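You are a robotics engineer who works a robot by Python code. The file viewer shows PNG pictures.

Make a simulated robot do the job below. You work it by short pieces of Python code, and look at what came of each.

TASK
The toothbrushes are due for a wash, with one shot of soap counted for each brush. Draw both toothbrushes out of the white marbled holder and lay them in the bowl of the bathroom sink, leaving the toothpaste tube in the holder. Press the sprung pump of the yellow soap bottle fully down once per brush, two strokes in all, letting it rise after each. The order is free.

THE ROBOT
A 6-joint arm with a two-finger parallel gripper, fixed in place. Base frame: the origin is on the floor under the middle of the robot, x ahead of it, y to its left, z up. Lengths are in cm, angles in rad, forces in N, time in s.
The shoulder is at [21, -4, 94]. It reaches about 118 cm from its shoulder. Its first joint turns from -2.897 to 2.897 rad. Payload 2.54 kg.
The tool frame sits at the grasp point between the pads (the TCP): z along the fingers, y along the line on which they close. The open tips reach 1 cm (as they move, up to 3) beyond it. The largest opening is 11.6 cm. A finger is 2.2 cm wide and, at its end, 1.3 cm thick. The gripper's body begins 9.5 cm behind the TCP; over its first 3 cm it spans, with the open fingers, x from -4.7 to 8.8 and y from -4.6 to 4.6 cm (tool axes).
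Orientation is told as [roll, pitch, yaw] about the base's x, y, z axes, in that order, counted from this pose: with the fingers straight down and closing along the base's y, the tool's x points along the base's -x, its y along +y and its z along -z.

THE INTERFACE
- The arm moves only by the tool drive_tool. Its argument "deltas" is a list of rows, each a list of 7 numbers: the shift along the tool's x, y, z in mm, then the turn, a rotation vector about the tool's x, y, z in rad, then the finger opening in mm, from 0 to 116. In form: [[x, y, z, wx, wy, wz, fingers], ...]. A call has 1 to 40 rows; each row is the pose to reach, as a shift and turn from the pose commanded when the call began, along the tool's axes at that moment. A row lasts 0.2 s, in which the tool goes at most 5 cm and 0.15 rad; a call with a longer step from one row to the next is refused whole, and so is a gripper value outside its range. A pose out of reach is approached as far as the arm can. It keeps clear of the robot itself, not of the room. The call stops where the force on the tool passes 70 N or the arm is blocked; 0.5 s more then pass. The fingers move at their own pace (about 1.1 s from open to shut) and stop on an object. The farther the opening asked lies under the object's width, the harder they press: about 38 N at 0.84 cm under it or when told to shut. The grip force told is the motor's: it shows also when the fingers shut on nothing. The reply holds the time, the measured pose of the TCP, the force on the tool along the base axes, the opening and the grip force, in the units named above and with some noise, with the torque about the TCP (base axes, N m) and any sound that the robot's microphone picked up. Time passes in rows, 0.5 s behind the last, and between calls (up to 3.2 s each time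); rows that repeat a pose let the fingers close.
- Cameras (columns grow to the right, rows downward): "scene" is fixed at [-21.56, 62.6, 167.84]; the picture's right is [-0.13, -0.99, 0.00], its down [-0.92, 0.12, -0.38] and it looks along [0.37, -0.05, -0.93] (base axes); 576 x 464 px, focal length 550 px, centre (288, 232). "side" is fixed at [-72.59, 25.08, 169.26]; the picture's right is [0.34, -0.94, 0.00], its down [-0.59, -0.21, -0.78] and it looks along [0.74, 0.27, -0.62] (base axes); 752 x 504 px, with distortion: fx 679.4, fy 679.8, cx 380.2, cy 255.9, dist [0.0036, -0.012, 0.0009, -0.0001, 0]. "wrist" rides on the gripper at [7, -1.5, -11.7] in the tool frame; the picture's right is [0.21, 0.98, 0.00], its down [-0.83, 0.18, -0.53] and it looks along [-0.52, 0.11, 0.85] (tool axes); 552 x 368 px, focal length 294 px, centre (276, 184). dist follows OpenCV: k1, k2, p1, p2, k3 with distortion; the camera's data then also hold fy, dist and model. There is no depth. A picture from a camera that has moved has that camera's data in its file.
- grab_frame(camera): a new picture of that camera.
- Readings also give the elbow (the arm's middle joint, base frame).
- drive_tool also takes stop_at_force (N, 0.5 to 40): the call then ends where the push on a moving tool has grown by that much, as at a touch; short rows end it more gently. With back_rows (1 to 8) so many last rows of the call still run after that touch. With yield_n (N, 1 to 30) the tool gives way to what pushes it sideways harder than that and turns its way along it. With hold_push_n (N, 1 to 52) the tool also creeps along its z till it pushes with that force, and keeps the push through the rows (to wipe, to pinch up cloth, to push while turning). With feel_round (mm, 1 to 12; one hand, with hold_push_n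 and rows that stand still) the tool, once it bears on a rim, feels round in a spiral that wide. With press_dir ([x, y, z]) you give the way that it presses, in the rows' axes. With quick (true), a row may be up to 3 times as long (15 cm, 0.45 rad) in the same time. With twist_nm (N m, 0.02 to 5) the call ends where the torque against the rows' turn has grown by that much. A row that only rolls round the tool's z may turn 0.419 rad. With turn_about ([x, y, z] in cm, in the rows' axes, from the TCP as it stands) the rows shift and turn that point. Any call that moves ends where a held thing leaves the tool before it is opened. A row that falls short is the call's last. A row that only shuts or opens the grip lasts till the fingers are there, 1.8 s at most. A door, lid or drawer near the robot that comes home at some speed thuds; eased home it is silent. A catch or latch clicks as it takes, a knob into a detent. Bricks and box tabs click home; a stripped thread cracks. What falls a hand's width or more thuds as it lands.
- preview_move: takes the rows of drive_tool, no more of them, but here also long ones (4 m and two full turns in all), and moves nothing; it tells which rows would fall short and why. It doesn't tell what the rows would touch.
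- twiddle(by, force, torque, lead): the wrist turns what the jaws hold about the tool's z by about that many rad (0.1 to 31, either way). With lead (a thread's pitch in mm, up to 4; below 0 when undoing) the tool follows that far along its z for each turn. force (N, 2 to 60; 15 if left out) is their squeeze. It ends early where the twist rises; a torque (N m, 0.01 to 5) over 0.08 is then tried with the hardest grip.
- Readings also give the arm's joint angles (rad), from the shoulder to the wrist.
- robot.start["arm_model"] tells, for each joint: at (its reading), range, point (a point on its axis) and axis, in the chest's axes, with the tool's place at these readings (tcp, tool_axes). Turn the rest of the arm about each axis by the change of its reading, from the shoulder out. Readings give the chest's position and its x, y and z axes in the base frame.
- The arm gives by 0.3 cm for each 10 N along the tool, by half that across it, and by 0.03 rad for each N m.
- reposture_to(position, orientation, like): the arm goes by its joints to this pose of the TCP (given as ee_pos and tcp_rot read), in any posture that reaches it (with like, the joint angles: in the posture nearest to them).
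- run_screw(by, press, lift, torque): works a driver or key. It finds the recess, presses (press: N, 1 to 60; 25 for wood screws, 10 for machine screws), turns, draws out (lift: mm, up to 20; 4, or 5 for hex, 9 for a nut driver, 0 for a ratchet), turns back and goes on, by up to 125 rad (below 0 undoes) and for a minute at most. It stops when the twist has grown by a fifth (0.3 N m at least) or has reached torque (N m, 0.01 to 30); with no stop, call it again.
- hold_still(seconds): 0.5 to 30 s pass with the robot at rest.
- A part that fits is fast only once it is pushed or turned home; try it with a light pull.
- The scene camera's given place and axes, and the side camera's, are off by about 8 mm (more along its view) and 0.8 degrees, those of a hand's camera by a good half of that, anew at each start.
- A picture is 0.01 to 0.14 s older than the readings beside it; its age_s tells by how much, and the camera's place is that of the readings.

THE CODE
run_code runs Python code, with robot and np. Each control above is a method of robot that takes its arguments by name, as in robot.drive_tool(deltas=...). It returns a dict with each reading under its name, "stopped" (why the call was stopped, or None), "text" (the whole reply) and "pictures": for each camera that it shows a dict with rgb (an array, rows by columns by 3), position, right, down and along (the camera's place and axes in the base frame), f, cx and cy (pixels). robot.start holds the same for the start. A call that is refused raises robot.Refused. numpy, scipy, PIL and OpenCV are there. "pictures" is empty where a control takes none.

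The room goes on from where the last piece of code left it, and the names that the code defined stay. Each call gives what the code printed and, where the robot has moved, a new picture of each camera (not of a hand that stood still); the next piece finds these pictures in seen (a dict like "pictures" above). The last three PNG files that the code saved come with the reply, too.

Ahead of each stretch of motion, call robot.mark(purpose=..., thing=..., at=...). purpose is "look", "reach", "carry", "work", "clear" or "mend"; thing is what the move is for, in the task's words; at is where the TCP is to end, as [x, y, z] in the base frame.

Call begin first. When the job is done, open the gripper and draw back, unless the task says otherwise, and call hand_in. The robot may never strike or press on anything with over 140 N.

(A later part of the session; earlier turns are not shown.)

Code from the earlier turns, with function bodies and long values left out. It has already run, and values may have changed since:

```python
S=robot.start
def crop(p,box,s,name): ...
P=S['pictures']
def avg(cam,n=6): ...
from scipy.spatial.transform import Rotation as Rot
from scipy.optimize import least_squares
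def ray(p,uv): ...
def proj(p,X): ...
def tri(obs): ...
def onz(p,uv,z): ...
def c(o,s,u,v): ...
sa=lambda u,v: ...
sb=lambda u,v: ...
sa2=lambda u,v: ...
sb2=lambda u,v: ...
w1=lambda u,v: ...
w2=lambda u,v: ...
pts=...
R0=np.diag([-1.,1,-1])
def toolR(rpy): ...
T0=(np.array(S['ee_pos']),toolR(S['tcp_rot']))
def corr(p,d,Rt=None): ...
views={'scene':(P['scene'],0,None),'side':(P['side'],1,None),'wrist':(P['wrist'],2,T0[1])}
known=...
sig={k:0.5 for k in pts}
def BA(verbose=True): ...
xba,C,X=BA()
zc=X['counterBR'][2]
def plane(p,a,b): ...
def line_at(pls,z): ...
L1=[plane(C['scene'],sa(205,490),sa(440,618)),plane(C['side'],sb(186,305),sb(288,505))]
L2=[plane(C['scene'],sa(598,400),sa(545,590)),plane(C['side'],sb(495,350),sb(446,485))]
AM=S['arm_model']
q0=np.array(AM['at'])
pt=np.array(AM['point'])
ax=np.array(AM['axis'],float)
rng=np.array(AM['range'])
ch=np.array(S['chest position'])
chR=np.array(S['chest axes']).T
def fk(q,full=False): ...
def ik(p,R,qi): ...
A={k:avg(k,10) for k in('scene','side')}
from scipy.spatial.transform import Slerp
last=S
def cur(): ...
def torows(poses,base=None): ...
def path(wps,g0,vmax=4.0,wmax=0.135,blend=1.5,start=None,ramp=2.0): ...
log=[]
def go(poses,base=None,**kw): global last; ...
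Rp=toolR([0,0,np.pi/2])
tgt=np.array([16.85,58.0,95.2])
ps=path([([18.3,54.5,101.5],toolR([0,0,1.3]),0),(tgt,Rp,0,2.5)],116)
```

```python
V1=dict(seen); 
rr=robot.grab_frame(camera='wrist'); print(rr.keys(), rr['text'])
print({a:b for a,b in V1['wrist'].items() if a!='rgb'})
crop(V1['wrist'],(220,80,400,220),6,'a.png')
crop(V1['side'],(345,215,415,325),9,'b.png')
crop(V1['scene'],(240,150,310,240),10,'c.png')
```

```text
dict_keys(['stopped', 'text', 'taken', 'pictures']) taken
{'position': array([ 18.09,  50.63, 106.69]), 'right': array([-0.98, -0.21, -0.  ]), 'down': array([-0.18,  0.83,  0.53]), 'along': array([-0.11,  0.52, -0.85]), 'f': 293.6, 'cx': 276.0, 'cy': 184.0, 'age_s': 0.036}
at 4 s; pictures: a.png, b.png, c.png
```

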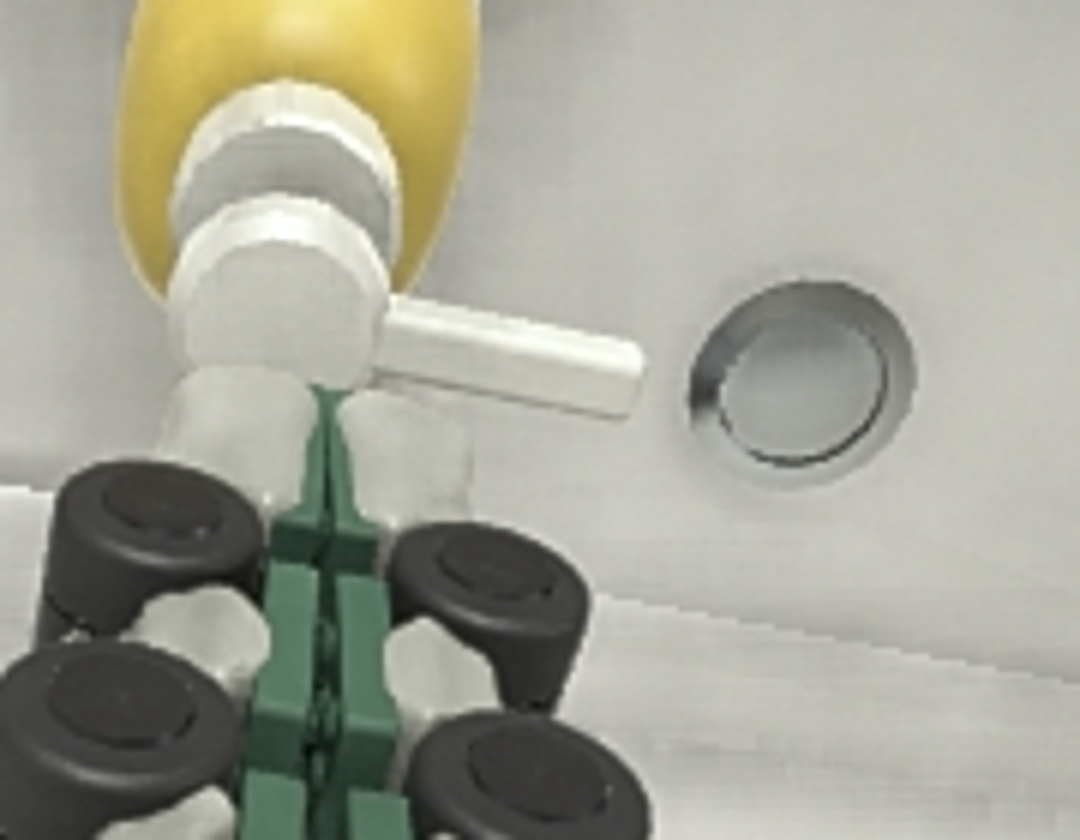

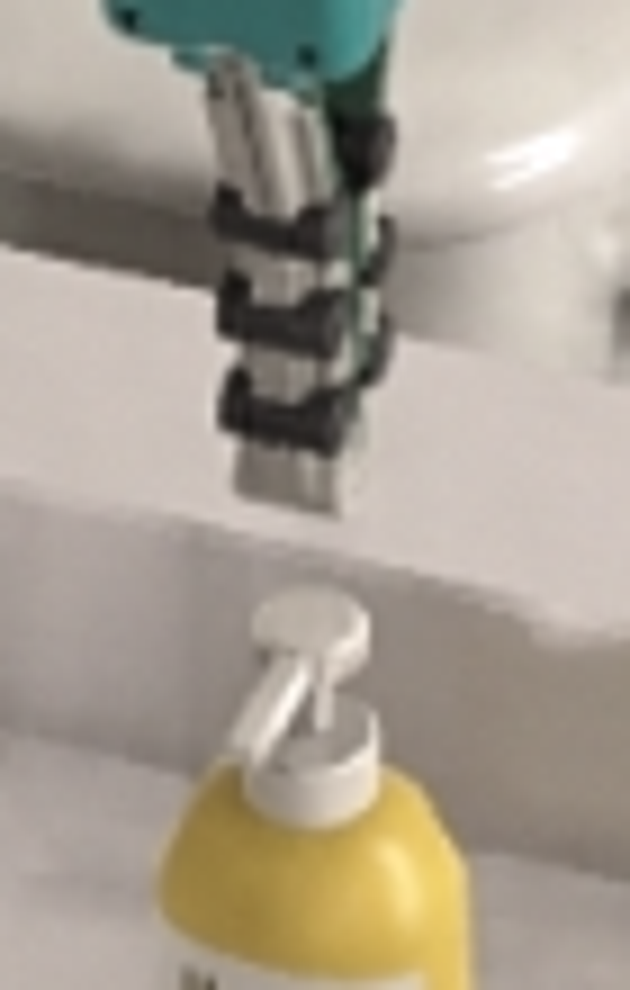

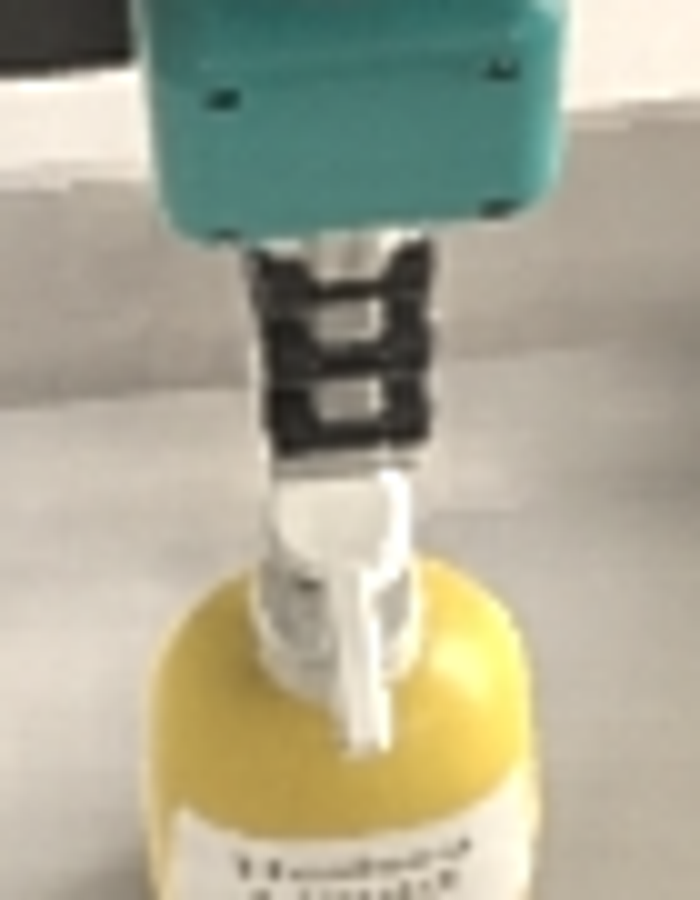

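```python
# wrist mount (nominal) from the start
def camR(p): return np.array([p['right'],p['down'],p['along']]).T
Mr=T0[1].T@camR(P['wrist']); Mt=T0[1].T@(P['wrist']['position']-T0[0]); print(Mt,Mr)
def tcp_of(p):
    R=Rot.from_matrix(camR(p)@Mr.T).as_matrix(); return np.array(p['position'])-R@Mt,R
T1=tcp_of(V1['wrist']); print(T1[0],cur()[0])
views['w1']=(V1['wrist'],2,T1[1])
wa=lambda u,v:c((220,80),6,u,v)
pts['pump']['w1']=wa(279,318); pts['nozzle']['w1']=wa(637,385); pts['drain']['w1']=wa(802,387)
pts['counterBR']['w1']=(73,267); pts['bowlBR']['w1']=(139,211); pts['bowlBL']['w1']=(516,272)
known.append(('w1',wa(329,388),T1,(1.1,0),1))
xba,C,X=BA()
for z in (2.0,2.5,3.0):
    print(z,[ (proj(C['side'],T1[0]+T1[1]@np.array([sx*1.1,1.2,z]))-(345,215))*9 for sx in(1,-1)], [ (proj(C['scene'],T1[0]+T1[1]@np.array([sx*1.1,1.2,z]))-(240,150))*10 for sx in(1,-1)])
crop(V1['wrist'],(170,250,330,368),6,'a.png')
```

```text
[  6.99  -1.7  -11.75] [[ 0.21 -0.83 -0.52]
 [ 0.98  0.18  0.11]
 [ 0.   -0.53  0.85]]
[16.48 57.58 94.91] [16.67 57.75 94.99]
cost 24.37594082175898
[ 0.6  -0.79 -0.87] [-1.37 -0.64  0.25]
[1.83 0.63 0.08] [-0.14 -0.39  0.27]
[0.04 0.46 0.22] [ 0.16  0.25 -0.21]
[ 0.09  0.02  1.82  0.    2.5   0.    2.5  -0.  ]
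pump [16.85 57.4  89.7 ] sd [0.04 0.14 0.5 ] [(1.1, 0.4), (0.3, 0.1), (-0.6, -0.0), (-0.1, 1.1)]
nozzle [12.99 57.46 89.21] sd [0.07 0.1  0.48] [(0.4, -0.0), (-0.1, -0.0), (0.3, -0.3), (-0.4, -0.1)]
drain [ 5.09 63.37 72.57] sd [0.14 0.14 0.59] [(-0.2, -0.2), (-0.1, -0.0), (0.1, -0.2)]
tubeL [ 18.78  81.5  100.47] sd [0.29 0.33 0.55] [(-0.0, 0.0), (0.0, -0.0)]
tubeR [ 19.86  77.4  100.55] sd [0.27 0.29 0.53] [(0.1, -0.1), (-0.2, 0.1)]
b1tip [15.41 83.81 99.46] sd [0.29 0.35 0.55] [(0.1, -0.1), (-0.3, 0.1)]
b1neck [14.63 82.33 97.48] sd [0.28 0.33 0.55] [(-0.2, 0.2), (0.4, -0.1)]
b2tip [16.77 73.35 99.69] sd [0.24 0.26 0.51] [(-0.1, 0.1), (0.2, -0.1)]
b2neck [16.14 74.26 96.82] sd [0.26 0.27 0.54] [(0.3, -0.3), (-0.9, 0.1)]
counterFR [36.73 36.81 80.93] sd [0.31 0.21 0.57] [(0.0, -0.4), (-0.6, 0.3), (-0.3, -0.1)]
counterBR [36.38 83.4  80.96] sd [0.31 0.44 0.56] [(-0.1, -0.4), (-1.5, 1.4), (1.7, 0.5)]
bowlFR [28.34 42.47 81.  ] sd [0.24 0.23 0.58] [(-2.0, 0.3), (-0.0, 0.6), (-1.4, 0.1)]
bowlBR [28.25 72.68 80.94] sd [0.2  0.32 0.57] [(-0.8, 0.3), (1.2, 0.1), (-0.4, 0.0), (0.2, 0.3)]
bowlFL [-18.13  42.28  80.95] sd [0.35 0.21 0.56] [(0.1, -0.4), (-0.3, 0.4)]
bowlBL [-18.04  72.62  80.73] sd [0.37 0.25 0.53] [(0.4, -1.3), (-0.5, 0.0), (0.7, 0.9)]
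lever [ 5.01 72.34 95.26] sd [0.24 0.25 0.52] [(-0.3, 0.3), (1.0, -0.1)]
spout [ 4.5  66.18 87.78] sd [0.38 0.27 0.77] [(-0.1, 0.1), (0.2, -0.1)]
2.0 [array([331.36, 548.19]), array([225.99, 522.89])] [array([416.86, 500.69]), array([270.99, 515.29])]
2.5 [array([331.33, 567.82]), array([226.23, 542.48])] [array([416.59, 515.28]), array([271.53, 529.81])]
3.0 [array([331.3 , 587.35]), array([226.48, 561.98])] [array([416.32, 529.7 ]), array([272.06, 544.18])]
at 4 s; pictures: a.png
```

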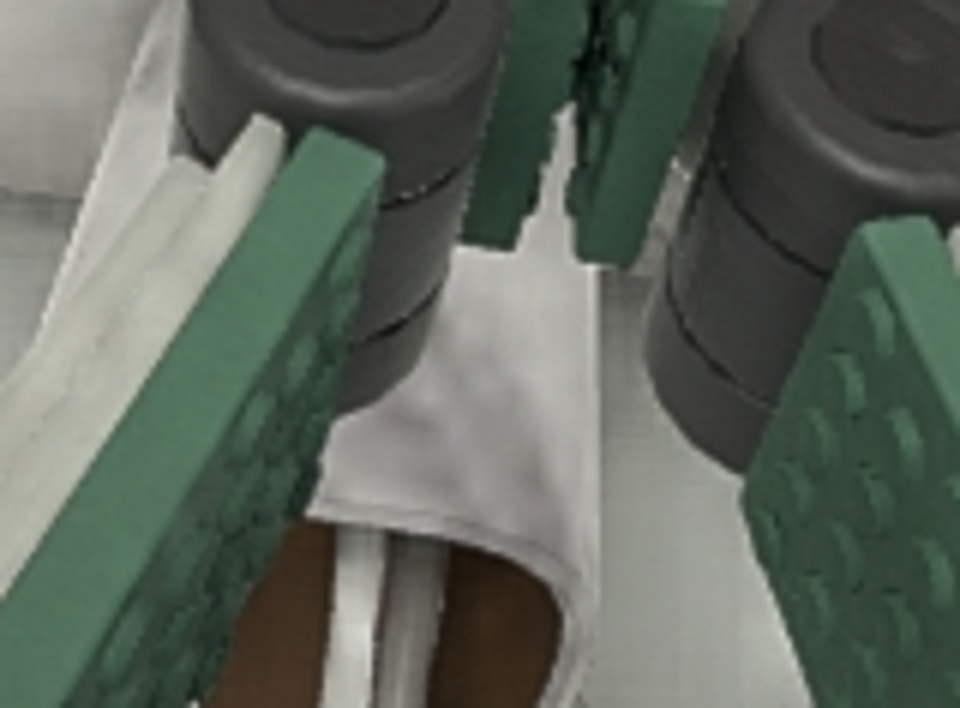

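```python
np.set_printoptions(precision=3)
Mt=np.array([7,-1.5,-11.7])
for i in range(5):
    p=robot.grab_frame(camera='wrist')['pictures']['wrist']; print(p['position'],p['along'],p['right'],tcp_of(p)[0])
def fkr(r):
    global ch,chR
    ch=np.array(r['chest position']); chR=np.array(r['chest axes']).T
    return fk(np.array(r['joint angles']))
for r_,p in((S,P['wrist']),(last,V1['wrist'])):
    f=fkr(r_); print('fk',f[0],Rot.from_matrix(f[1]@R0).as_euler('xyz'),'ee',r_['ee_pos'],r_['tcp_rot'],'cam',tcp_of(p)[0]); print(f[1].T@(p['position']-f[0])); print(f[1].T@camR(p))
print(last['pictures'].keys())
```

```text
[ 18.09  50.63 106.69] [-0.107  0.52  -0.848] [-0.978 -0.207 -0.003] [16.683 57.594 94.957]
[ 18.09  50.63 106.69] [-0.107  0.52  -0.848] [-0.978 -0.207 -0.003] [16.683 57.594 94.957]
[ 18.09  50.63 106.69] [-0.107  0.52  -0.848] [-0.978 -0.207 -0.003] [16.683 57.594 94.957]
[ 18.09  50.63 106.69] [-0.107  0.52  -0.848] [-0.978 -0.207 -0.003] [16.683 57.594 94.957]
[ 18.09  50.63 106.69] [-0.107  0.52  -0.848] [-0.978 -0.207 -0.003] [16.683 57.594 94.957]
fk [ 22.968  38.246 113.057] [ 0.001  0.    -0.   ] ee [23.02, 38.48, 113.44] [0.001, 0.002, 0.001] cam [ 23.035  38.279 113.488]
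[  6.909  -1.478 -12.144]
[[ 0.215 -0.826 -0.521]
 [ 0.977  0.182  0.115]
 [-0.    -0.533  0.846]]
fk [19.329 20.685 80.879] [-0.115  0.942  1.508] ee [16.67, 57.75, 94.99] [-0.002, 0.004, 1.564] cam [16.683 57.594 94.957]
[  3.342  -1.424 -39.386]
[[ 0.155 -0.051 -0.987]
 [ 0.982  0.115  0.148]
 [ 0.106 -0.992  0.068]]
dict_keys([])
at 4 s; pictures: none, as the robot has not moved
```

```python
np.set_printoptions(precision=2)
def fk(q,full=False):
    a=ax[5]/np.linalg.norm(ax[5]); rv=lambda a,t:Rot.from_rotvec(a/np.linalg.norm(a)*t).as_matrix()
    d=q-q0; R1=rv(ax[0],d[0])
    el=pt[1]+rv(a,d[1])@(pt[3]-pt[1]); w0=el+rv(a,d[3])@(pt[4]-pt[3]); w=w0+pt[5]-pt[4]
    Rw=rv(ax[4],d[4])@rv(ax[5],d[5])@rv(ax[6],d[6]); t=w+Rw@(np.array(AM['tcp'])-pt[5])
    f=lambda v:ch+chR@(pt[0]+R1@(v-pt[0]))
    Rt=chR@R1@Rw@np.array(AM['tool_axes']).T
    return (f(t),Rt,[f(el),f(w0),f(w)]) if full else (f(t),Rt)
print(fkr(last))
T0=tcp_of(P['wrist']); T1=tcp_of(V1['wrist'])
known=[(v,uv,(T1 if v=='w1' else T0),l,j) for v,uv,T,l,j in known]
known+=[('side',c((345,215),9,341,519),T1,(1.1,1.25),2),('side',c((345,215),9,235,497),T1,(-1.1,1.25),2),
        ('scene',c((240,150),10,420,468),T1,(1.1,1.25),2),('scene',c((240,150),10,275,481),T1,(-1.1,1.25),2)]
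xba,C,X=BA()
for v,uv,T,l,j in known:
    tp=xba[18:26].reshape(4,2); print(v,proj(C[v],T[0]+T[1]@np.array([l[0],l[1]+np.sign(l[1])*tp[j,1],tp[j,0]]))-uv)
```

```text
(array([16.63, 57.6 , 94.53]), array([[-0.01, -1.  ,  0.01],
       [-1.  ,  0.01, -0.  ],
       [ 0.  , -0.01, -1.  ]]))
cost 19.752521207417097
[ 0.18 -0.91 -0.56] [-1.1  -0.7   0.13]
[0.87 0.4  0.25] [ 0.04 -0.42  0.12]
[0.09 0.23 0.51] [-0.05  0.06 -0.08]
[ 0.44  0.04  2.16 -0.    1.94 -0.1   2.5   0.  ]
pump [17.   57.56 89.07] sd [0.04 0.1  0.43] [(0.8, 0.3), (0.3, 0.2), (-0.6, 0.3), (0.0, 1.1)]
nozzle [13.08 57.61 88.61] sd [0.05 0.07 0.42] [(0.2, -0.1), (-0.1, 0.1), (0.5, -0.3), (-0.3, -0.2)]
drain [ 5.06 63.64 71.89] sd [0.1  0.1  0.49] [(-0.2, -0.1), (-0.2, -0.0), (0.1, -0.2)]
tubeL [ 18.95  81.84 100.12] sd [0.27 0.22 0.51] [(-0.0, 0.0), (0.0, -0.0)]
tubeR [ 20.03  77.69 100.2 ] sd [0.26 0.2  0.5 ] [(0.1, -0.1), (-0.2, 0.0)]
b1tip [15.54 84.19 99.11] sd [0.27 0.24 0.51] [(0.2, -0.1), (-0.3, 0.1)]
b1neck [14.75 82.71 97.1 ] sd [0.26 0.23 0.51] [(-0.2, 0.2), (0.4, -0.1)]
b2tip [16.89 73.6  99.32] sd [0.23 0.17 0.48] [(-0.1, 0.1), (0.3, -0.1)]
b2neck [16.26 74.54 96.42] sd [0.25 0.18 0.5 ] [(0.3, -0.3), (-0.9, 0.1)]
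counterFR [36.96 36.7  80.32] sd [0.29 0.2  0.51] [(0.1, -0.6), (-0.6, 0.1), (-0.3, -0.3)]
counterBR [36.83 83.84 80.36] sd [0.29 0.35 0.5 ] [(-0.1, -0.5), (-1.6, 1.3), (1.8, 0.5)]
bowlFR [28.52 42.43 80.39] sd [0.23 0.22 0.51] [(-2.0, 0.2), (-0.0, 0.3), (-1.2, -0.1)]
bowlBR [28.57 72.99 80.33] sd [0.19 0.27 0.5 ] [(-0.8, 0.1), (1.3, -0.0), (-0.4, 0.0), (0.3, 0.3)]
bowlFL [-18.49  42.37  80.34] sd [0.27 0.21 0.5 ] [(0.2, -0.3), (-0.3, 0.2)]
bowlBL [-18.35  73.02  80.23] sd [0.26 0.21 0.47] [(0.3, -1.0), (-0.7, 0.0), (0.5, 0.4)]
lever [ 4.98 72.62 94.85] sd [0.21 0.18 0.46] [(-0.3, 0.3), (1.0, -0.1)]
spout [ 4.46 66.43 87.27] sd [0.37 0.24 0.73] [(-0.1, 0.1), (0.2, -0.1)]
scene [ 0.27 -0.41]
scene [-0.99 -0.02]
side [-0.   -0.75]
side [-0.66 -0.2 ]
wrist [ 0.3  -0.04]
wrist [0.14 0.28]
wrist [-0.06 -0.06]
wrist [ 0.21 -1.56]
w1 [-0.02 -0.1 ]
side [-0.18  0.04]
side [-0.03 -0.23]
scene [0.07 0.25]
scene [0.06 0.45]
at 4 s; pictures: none, as the robot has not moved
```

```python
def true_pose(): return tcp_of(robot.grab_frame(camera='wrist')['pictures']['wrist'])
cur=true_pose
p,R=cur()
px,py=16.98,57.58
zs=list(np.arange(p[2]-0.5,91.6,-0.5))+[91.5,91.2,90.9,90.6,90.3,90.1]
ps=[(np.array([p[0]+(px-p[0])*min(1,(i+1)/4),py,z]),Rp,0) for i,z in enumerate(zs)]
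robot.mark(purpose='work',thing='pump of the yellow soap bottle',at=[px,py,89.2])
r=go(ps,stop_at_force=25)
print(cur()[0])
crop(robot.grab_frame(camera='side')['pictures']['side'],(345,235,415,345),9,'b.png')
crop(robot.grab_frame(camera='wrist')['pictures']['wrist'],(200,40,380,220),5,'a.png')
```

```text
time: 7.1
ee_pos: [17.14, 57.88, 90.52]
tcp_rot: [0.004, -0.004, 1.572]
contact_force: [1.7, -0.5, 7.8]
torque: [-0.03, -0.04, -0.02]
opening: 0.02
grip_force: 32.1
joint angles: [-1.635, 0.408, 0.0, 2.108, 0.002, 1.566, 0.063]
elbow: [19.79, 13.93, 135.04]
joints allow a turn about the tool's z of: [2.793, -2.967]
chest position: [21.11, 0.15, 94.42]
chest axes: [[1.0, 0.0, -0.0008], [0.0, 1.0, -0.0019], [0.0008, 0.0019, 1.0]]
[17.05 57.62 90.6 ]
at 8 s; pictures: scene, wrist, side, b.png, a.png
```

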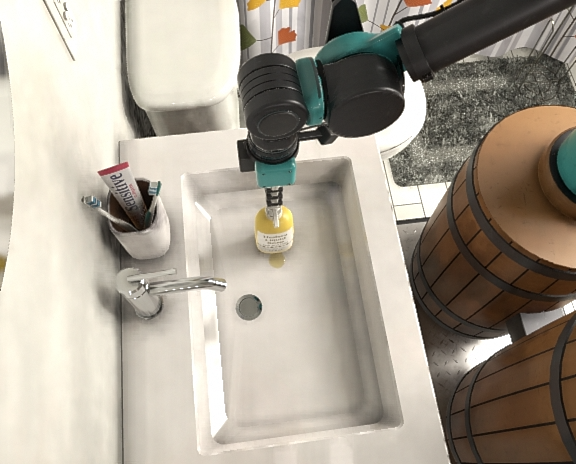

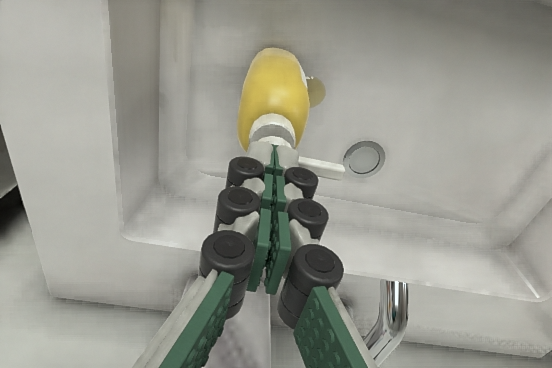

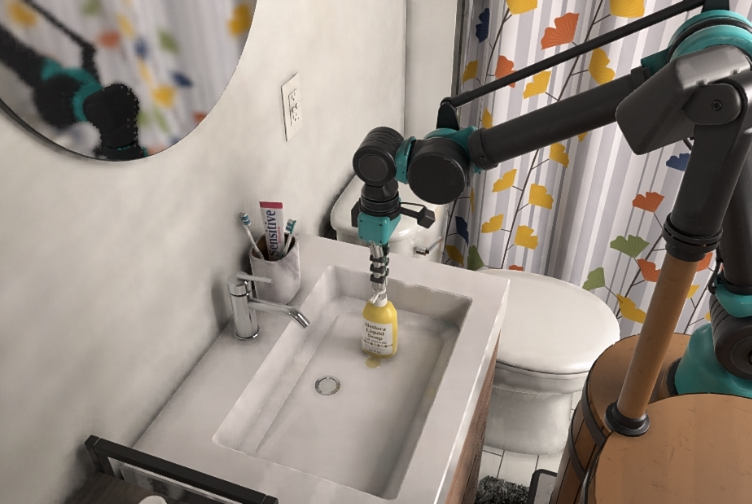

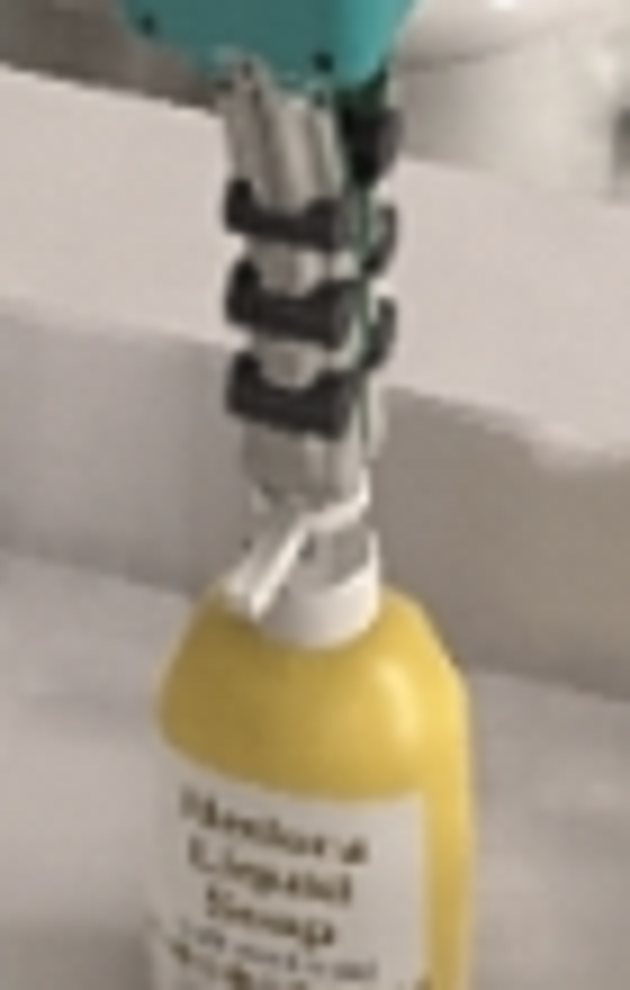

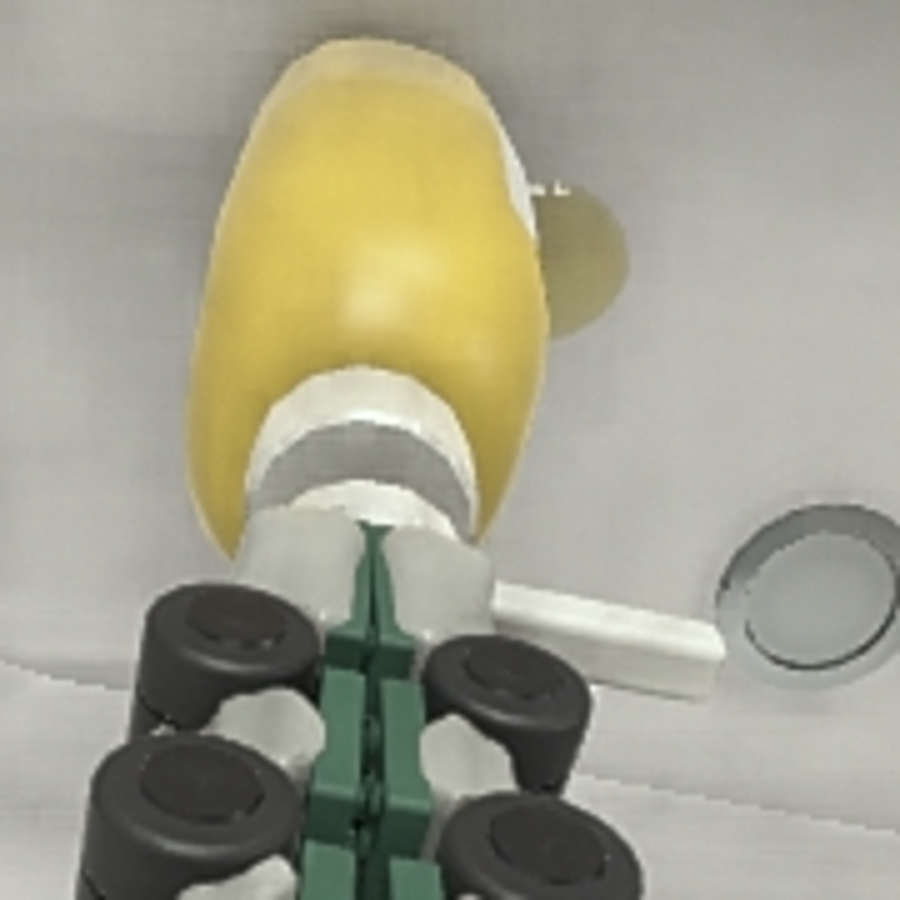

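```python
rows=[[0,0,2.0*(i+1),0,0,0,0] for i in range(14)]
last=robot.drive_tool(deltas=rows,stop_at_force=20); print(last['text']); print(cur()[0])
crop(robot.grab_frame(camera='side')['pictures']['side'],(345,235,415,345),9,'b.png')
crop(robot.grab_frame(camera='wrist')['pictures']['wrist'],(200,40,380,220),5,'a.png')
```

```text
time: 9.8
ee_pos: [17.09, 57.87, 90.27]
tcp_rot: [0.006, -0.003, 1.572]
contact_force: [-1.5, -1.0, 9.0]
torque: [-0.01, 0.06, -0.01]
opening: 0.02
grip_force: 32.4
joint angles: [-1.634, 0.414, 0.0, 2.115, 0.003, 1.567, 0.059]
elbow: [19.73, 13.92, 134.86]
joints allow a turn about the tool's z of: [2.967, -2.967]
chest position: [21.11, 0.01, 94.41]
chest axes: [[1.0, 0.0, -0.0007], [0.0, 1.0, -0.0016], [0.0007, 0.0016, 1.0]]
stopped in row 8: the force on the tool changed by as much as was asked; the commanded pose now lies on the row's line, as far along as the tool got
[17.11 57.69 90.33]
at 10 s; pictures: scene, wrist, side, b.png, a.png
```

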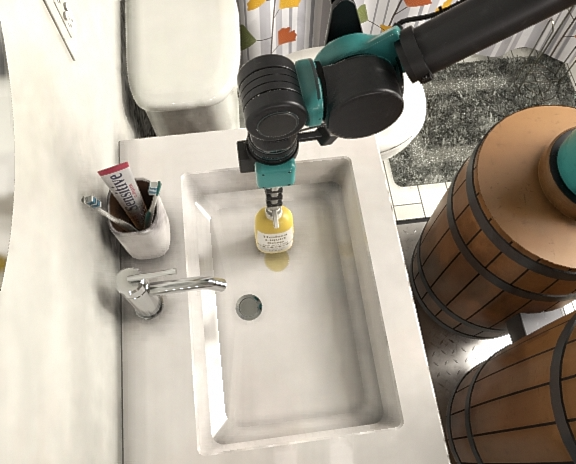

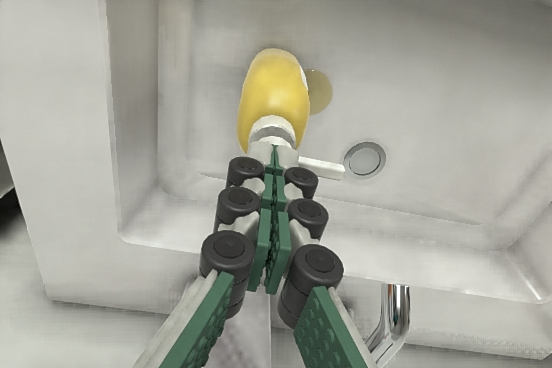

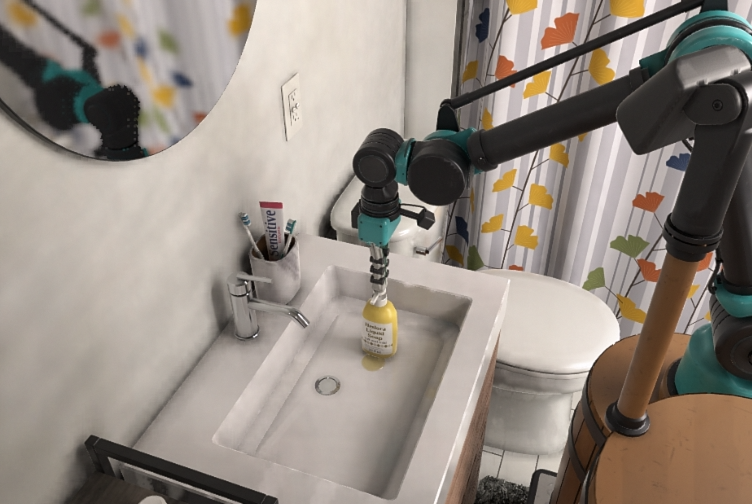

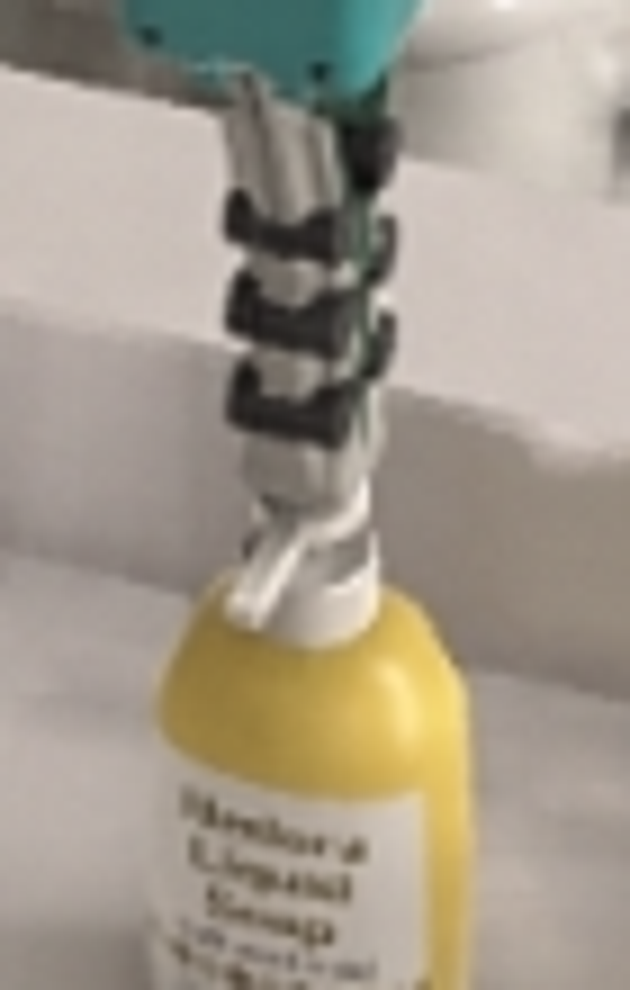

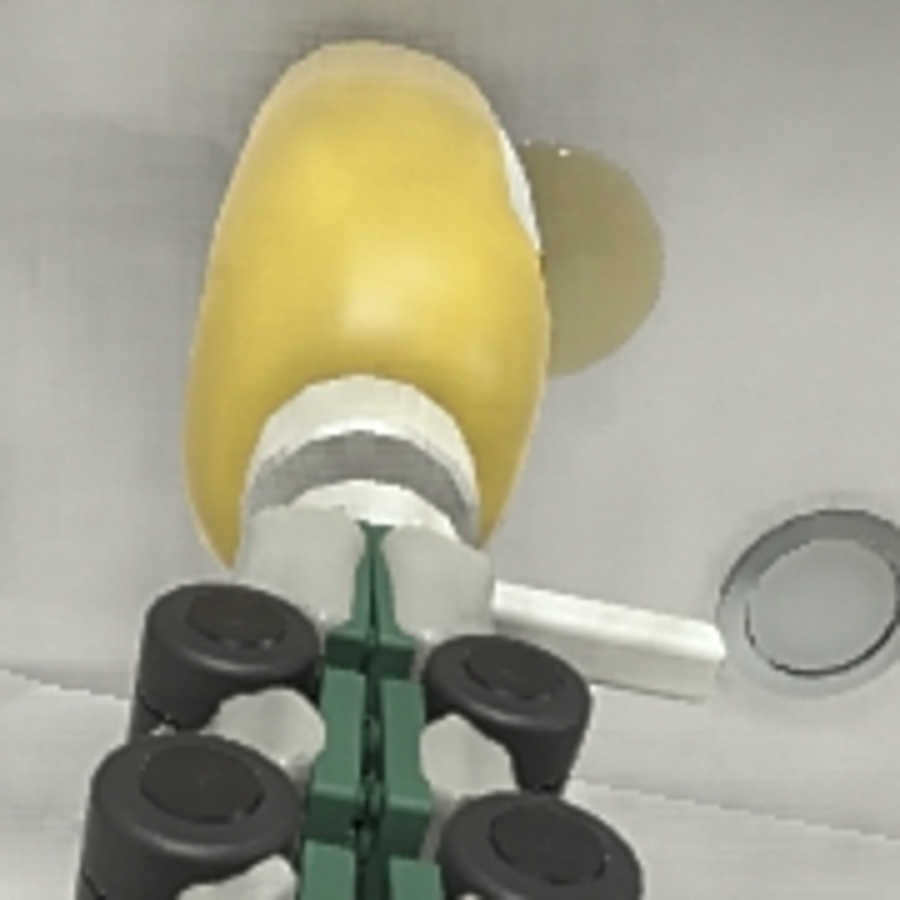

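```python
V3=dict(seen); T3=tcp_of(V3['wrist']); W3=corr(V3['wrist'],xba[12:18],T3[1])
def near_edge(cam,uv,r):
    o,d=ray(cam,uv); cxy=X['pump'][:2]
    a=d[:2]@d[:2]; b=2*d[:2]@(o[:2]-cxy); cc=(o[:2]-cxy)@(o[:2]-cxy)-r*r
    return o+d*(-b-np.sqrt(b*b-4*a*cc))/(2*a)
def raddist(cam,uv):
    o,d=ray(cam,uv); n=np.array([-d[1],d[0]]);n/=np.linalg.norm(n); return n@(X['pump'][:2]-o[:2])
print('head r',raddist(C['w1'],wa(168,300)),raddist(C['w1'],wa(389,285)),'collar r',raddist(C['w1'],wa(171,210)),raddist(C['w1'],wa(402,215)))
rh=(abs(raddist(C['w1'],wa(168,300)))+abs(raddist(C['w1'],wa(389,285))))/2; rc=(abs(raddist(C['w1'],wa(171,210)))+abs(raddist(C['w1'],wa(402,215))))/2
print('head bottom',near_edge(C['w1'],wa(282,195),rh),'head top',near_edge(C['w1'],wa(281,240),rh*0.92))
print('collar top',near_edge(C['w1'],wa(286,123),rc*0.95),'collar bottom',near_edge(C['w1'],wa(288,80),rc))
wb=lambda u,v:c((200,40),5,u,v)
print('now head bottom',near_edge(W3,wb(364,481),rh),'collar top',near_edge(W3,wb(363,430),rc*0.95),near_edge(W3,wb(363,376),rc))
crop(A['side'],(365,275,395,315),24,'a.png')
crop(avg('side',10),(365,275,395,315),24,'b.png')
```

```text
head r 1.1700006126146474 -1.1586294432932684 collar r 1.358498776699394 -1.3637198117122988
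head bottom [17.22 56.41 88.44] head top [17.18 56.5  89.52]
collar top [17.26 56.29 86.31] collar bottom [17.29 56.23 84.76]
now head bottom [17.24 56.42 87.59] collar top [17.28 56.29 86.52] [17.29 56.23 85.  ]
at 10 s; pictures: a.png, b.png
```

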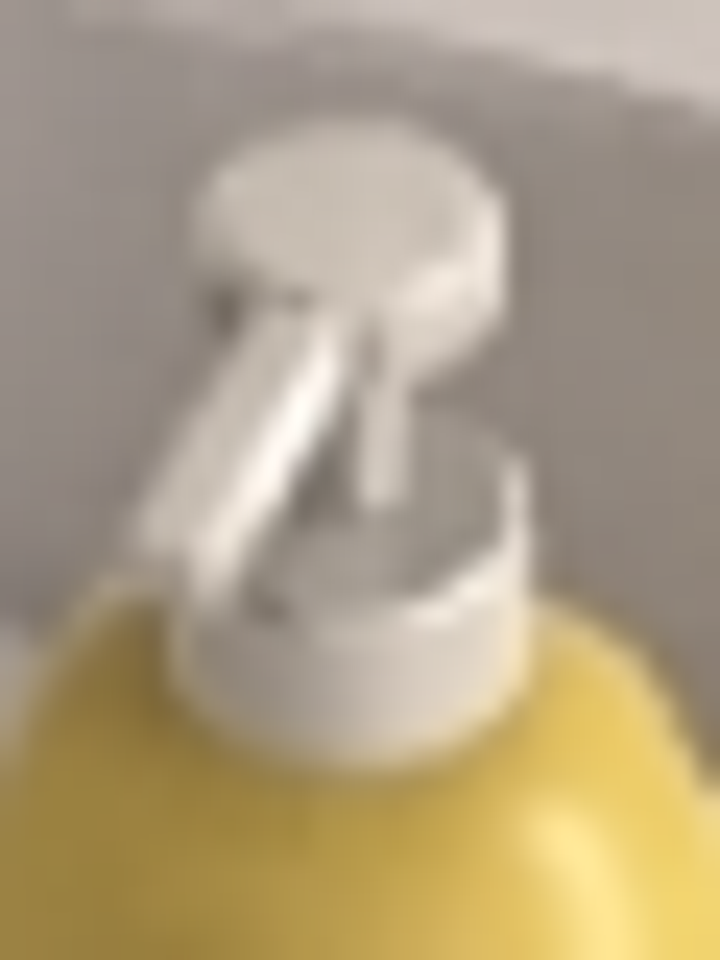

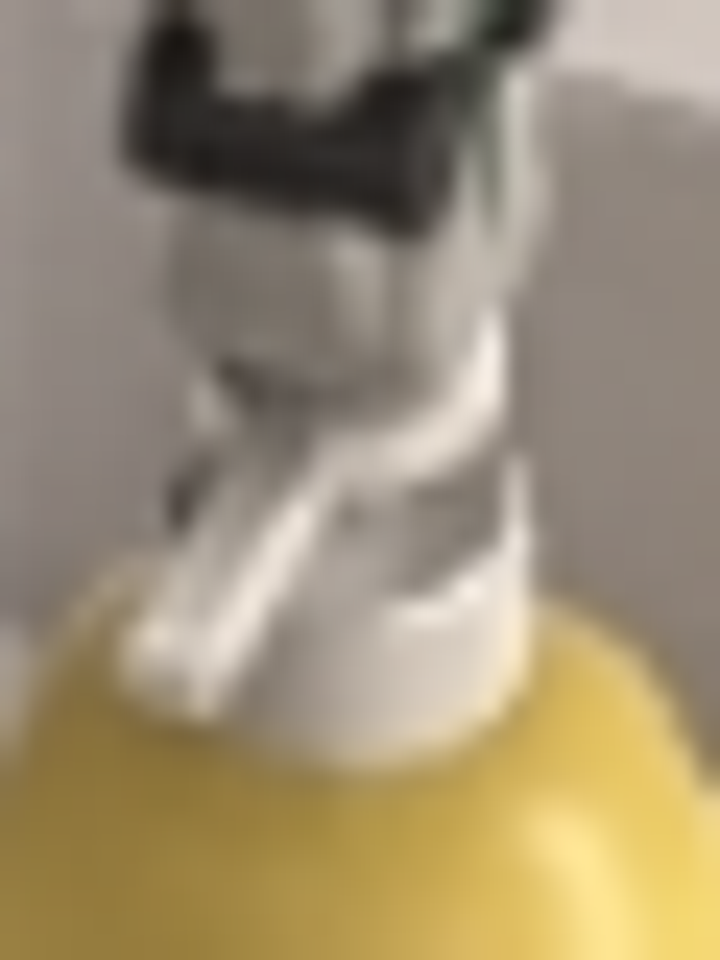

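```python
robot.mark(purpose='work',thing='pump of the yellow soap bottle',at=[17.0,57.6,92.0])
rows=[[0,0,-z,0,0,0,0] for z in (4,11,18,21)]
last=robot.drive_tool(deltas=rows); print(last['text']); print(cur()[0])
crop(avg('side',6),(365,275,395,315),24,'b.png')
crop(robot.grab_frame(camera='wrist')['pictures']['wrist'],(200,40,380,220),5,'a.png')
```

```text
time: 11.0
ee_pos: [17.06, 57.91, 92.07]
tcp_rot: [0.004, -0.006, 1.572]
contact_force: [-0.6, 0.8, -0.3]
torque: [0.0, -0.02, 0.03]
opening: 0.02
grip_force: 32.3
joint angles: [-1.634, 0.389, 0.0, 2.072, 0.003, 1.564, 0.061]
elbow: [19.78, 12.68, 135.09]
joints allow a turn about the tool's z of: [2.967, -2.967]
chest position: [21.24, 0.27, 94.52]
chest axes: [[1.0, 0.0, -0.0008], [0.0, 1.0, -0.0024], [0.0008, 0.0024, 1.0]]
[17.2  57.68 92.14]
at 11 s; pictures: scene, wrist, side, b.png, a.png
```

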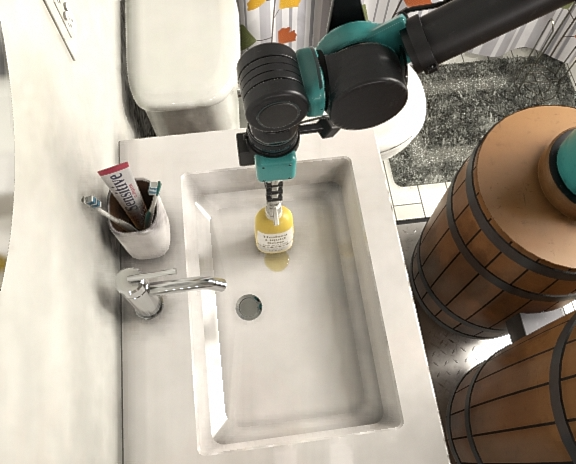

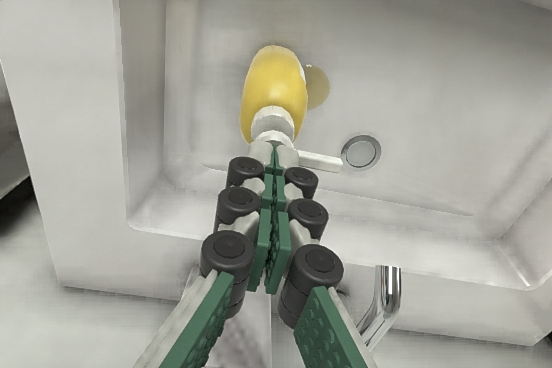

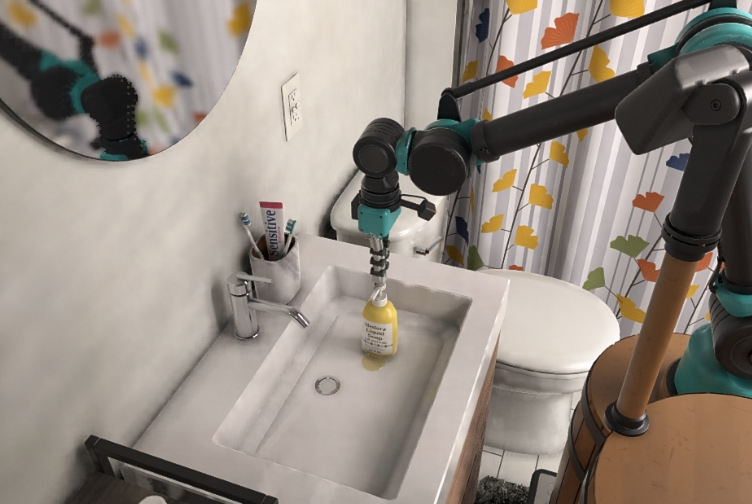

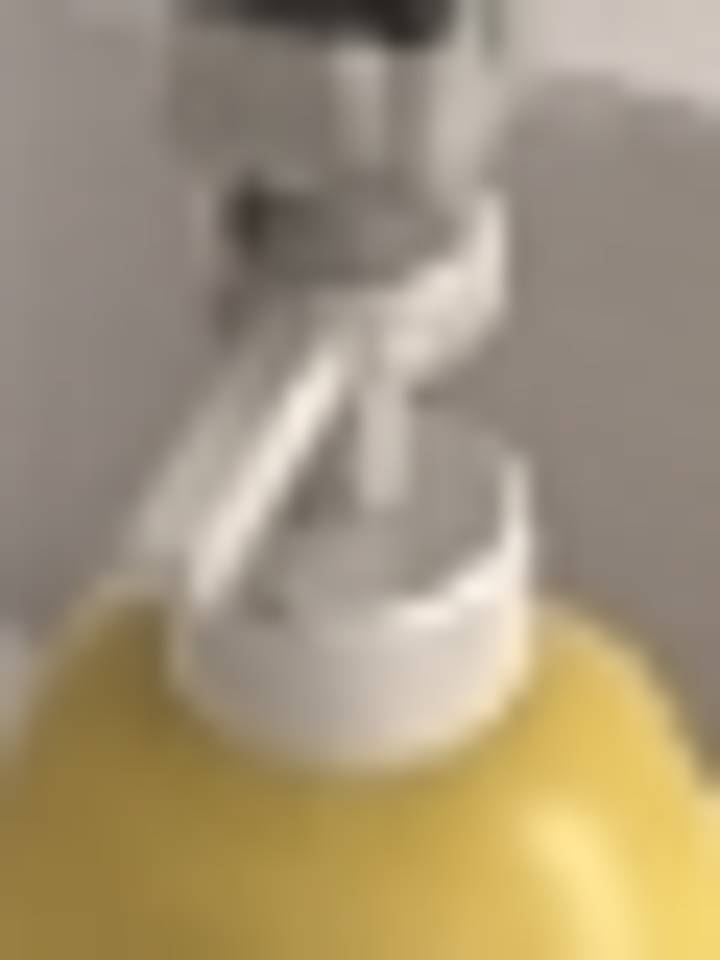

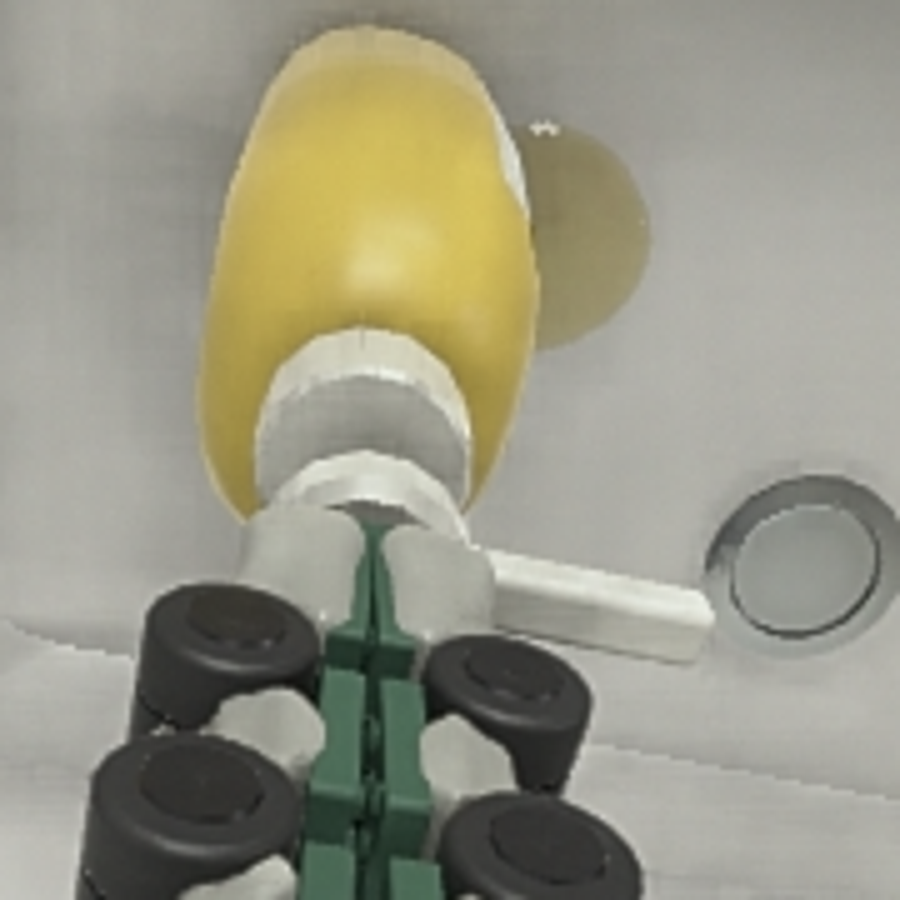

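```python
robot.mark(purpose='work',thing='pump of the yellow soap bottle',at=[17.0,57.6,89.8])
rows=[[0,1.0,z,0,0,0,0] for z in (4,9,14,19,23,27,30,32,32)]
last=robot.drive_tool(deltas=rows); print(last['text']); print(cur()[0])
crop(avg('side',6),(365,275,395,315),24,'b.png')
crop(robot.grab_frame(camera='wrist')['pictures']['wrist'],(200,40,380,220),5,'a.png')
```

```text
time: 12.9
ee_pos: [17.13, 57.8, 89.93]
tcp_rot: [0.002, -0.006, 1.572]
contact_force: [2.1, 2.1, 34.1]
torque: [-0.01, -0.07, 0.01]
opening: 0.02
grip_force: 32.3
joint angles: [-1.635, 0.419, 0.0, 2.124, 0.0, 1.564, 0.063]
elbow: [19.63, 13.9, 134.67]
joints allow a turn about the tool's z of: [2.793, -2.967]
chest position: [21.12, 0.09, 94.52]
chest axes: [[1.0, 0.0, -0.0006], [0.0, 1.0, -0.0003], [0.0006, 0.0003, 1.0]]
[17.06 57.61 90.1 ]
at 13 s; pictures: scene, wrist, side, b.png, a.png
```

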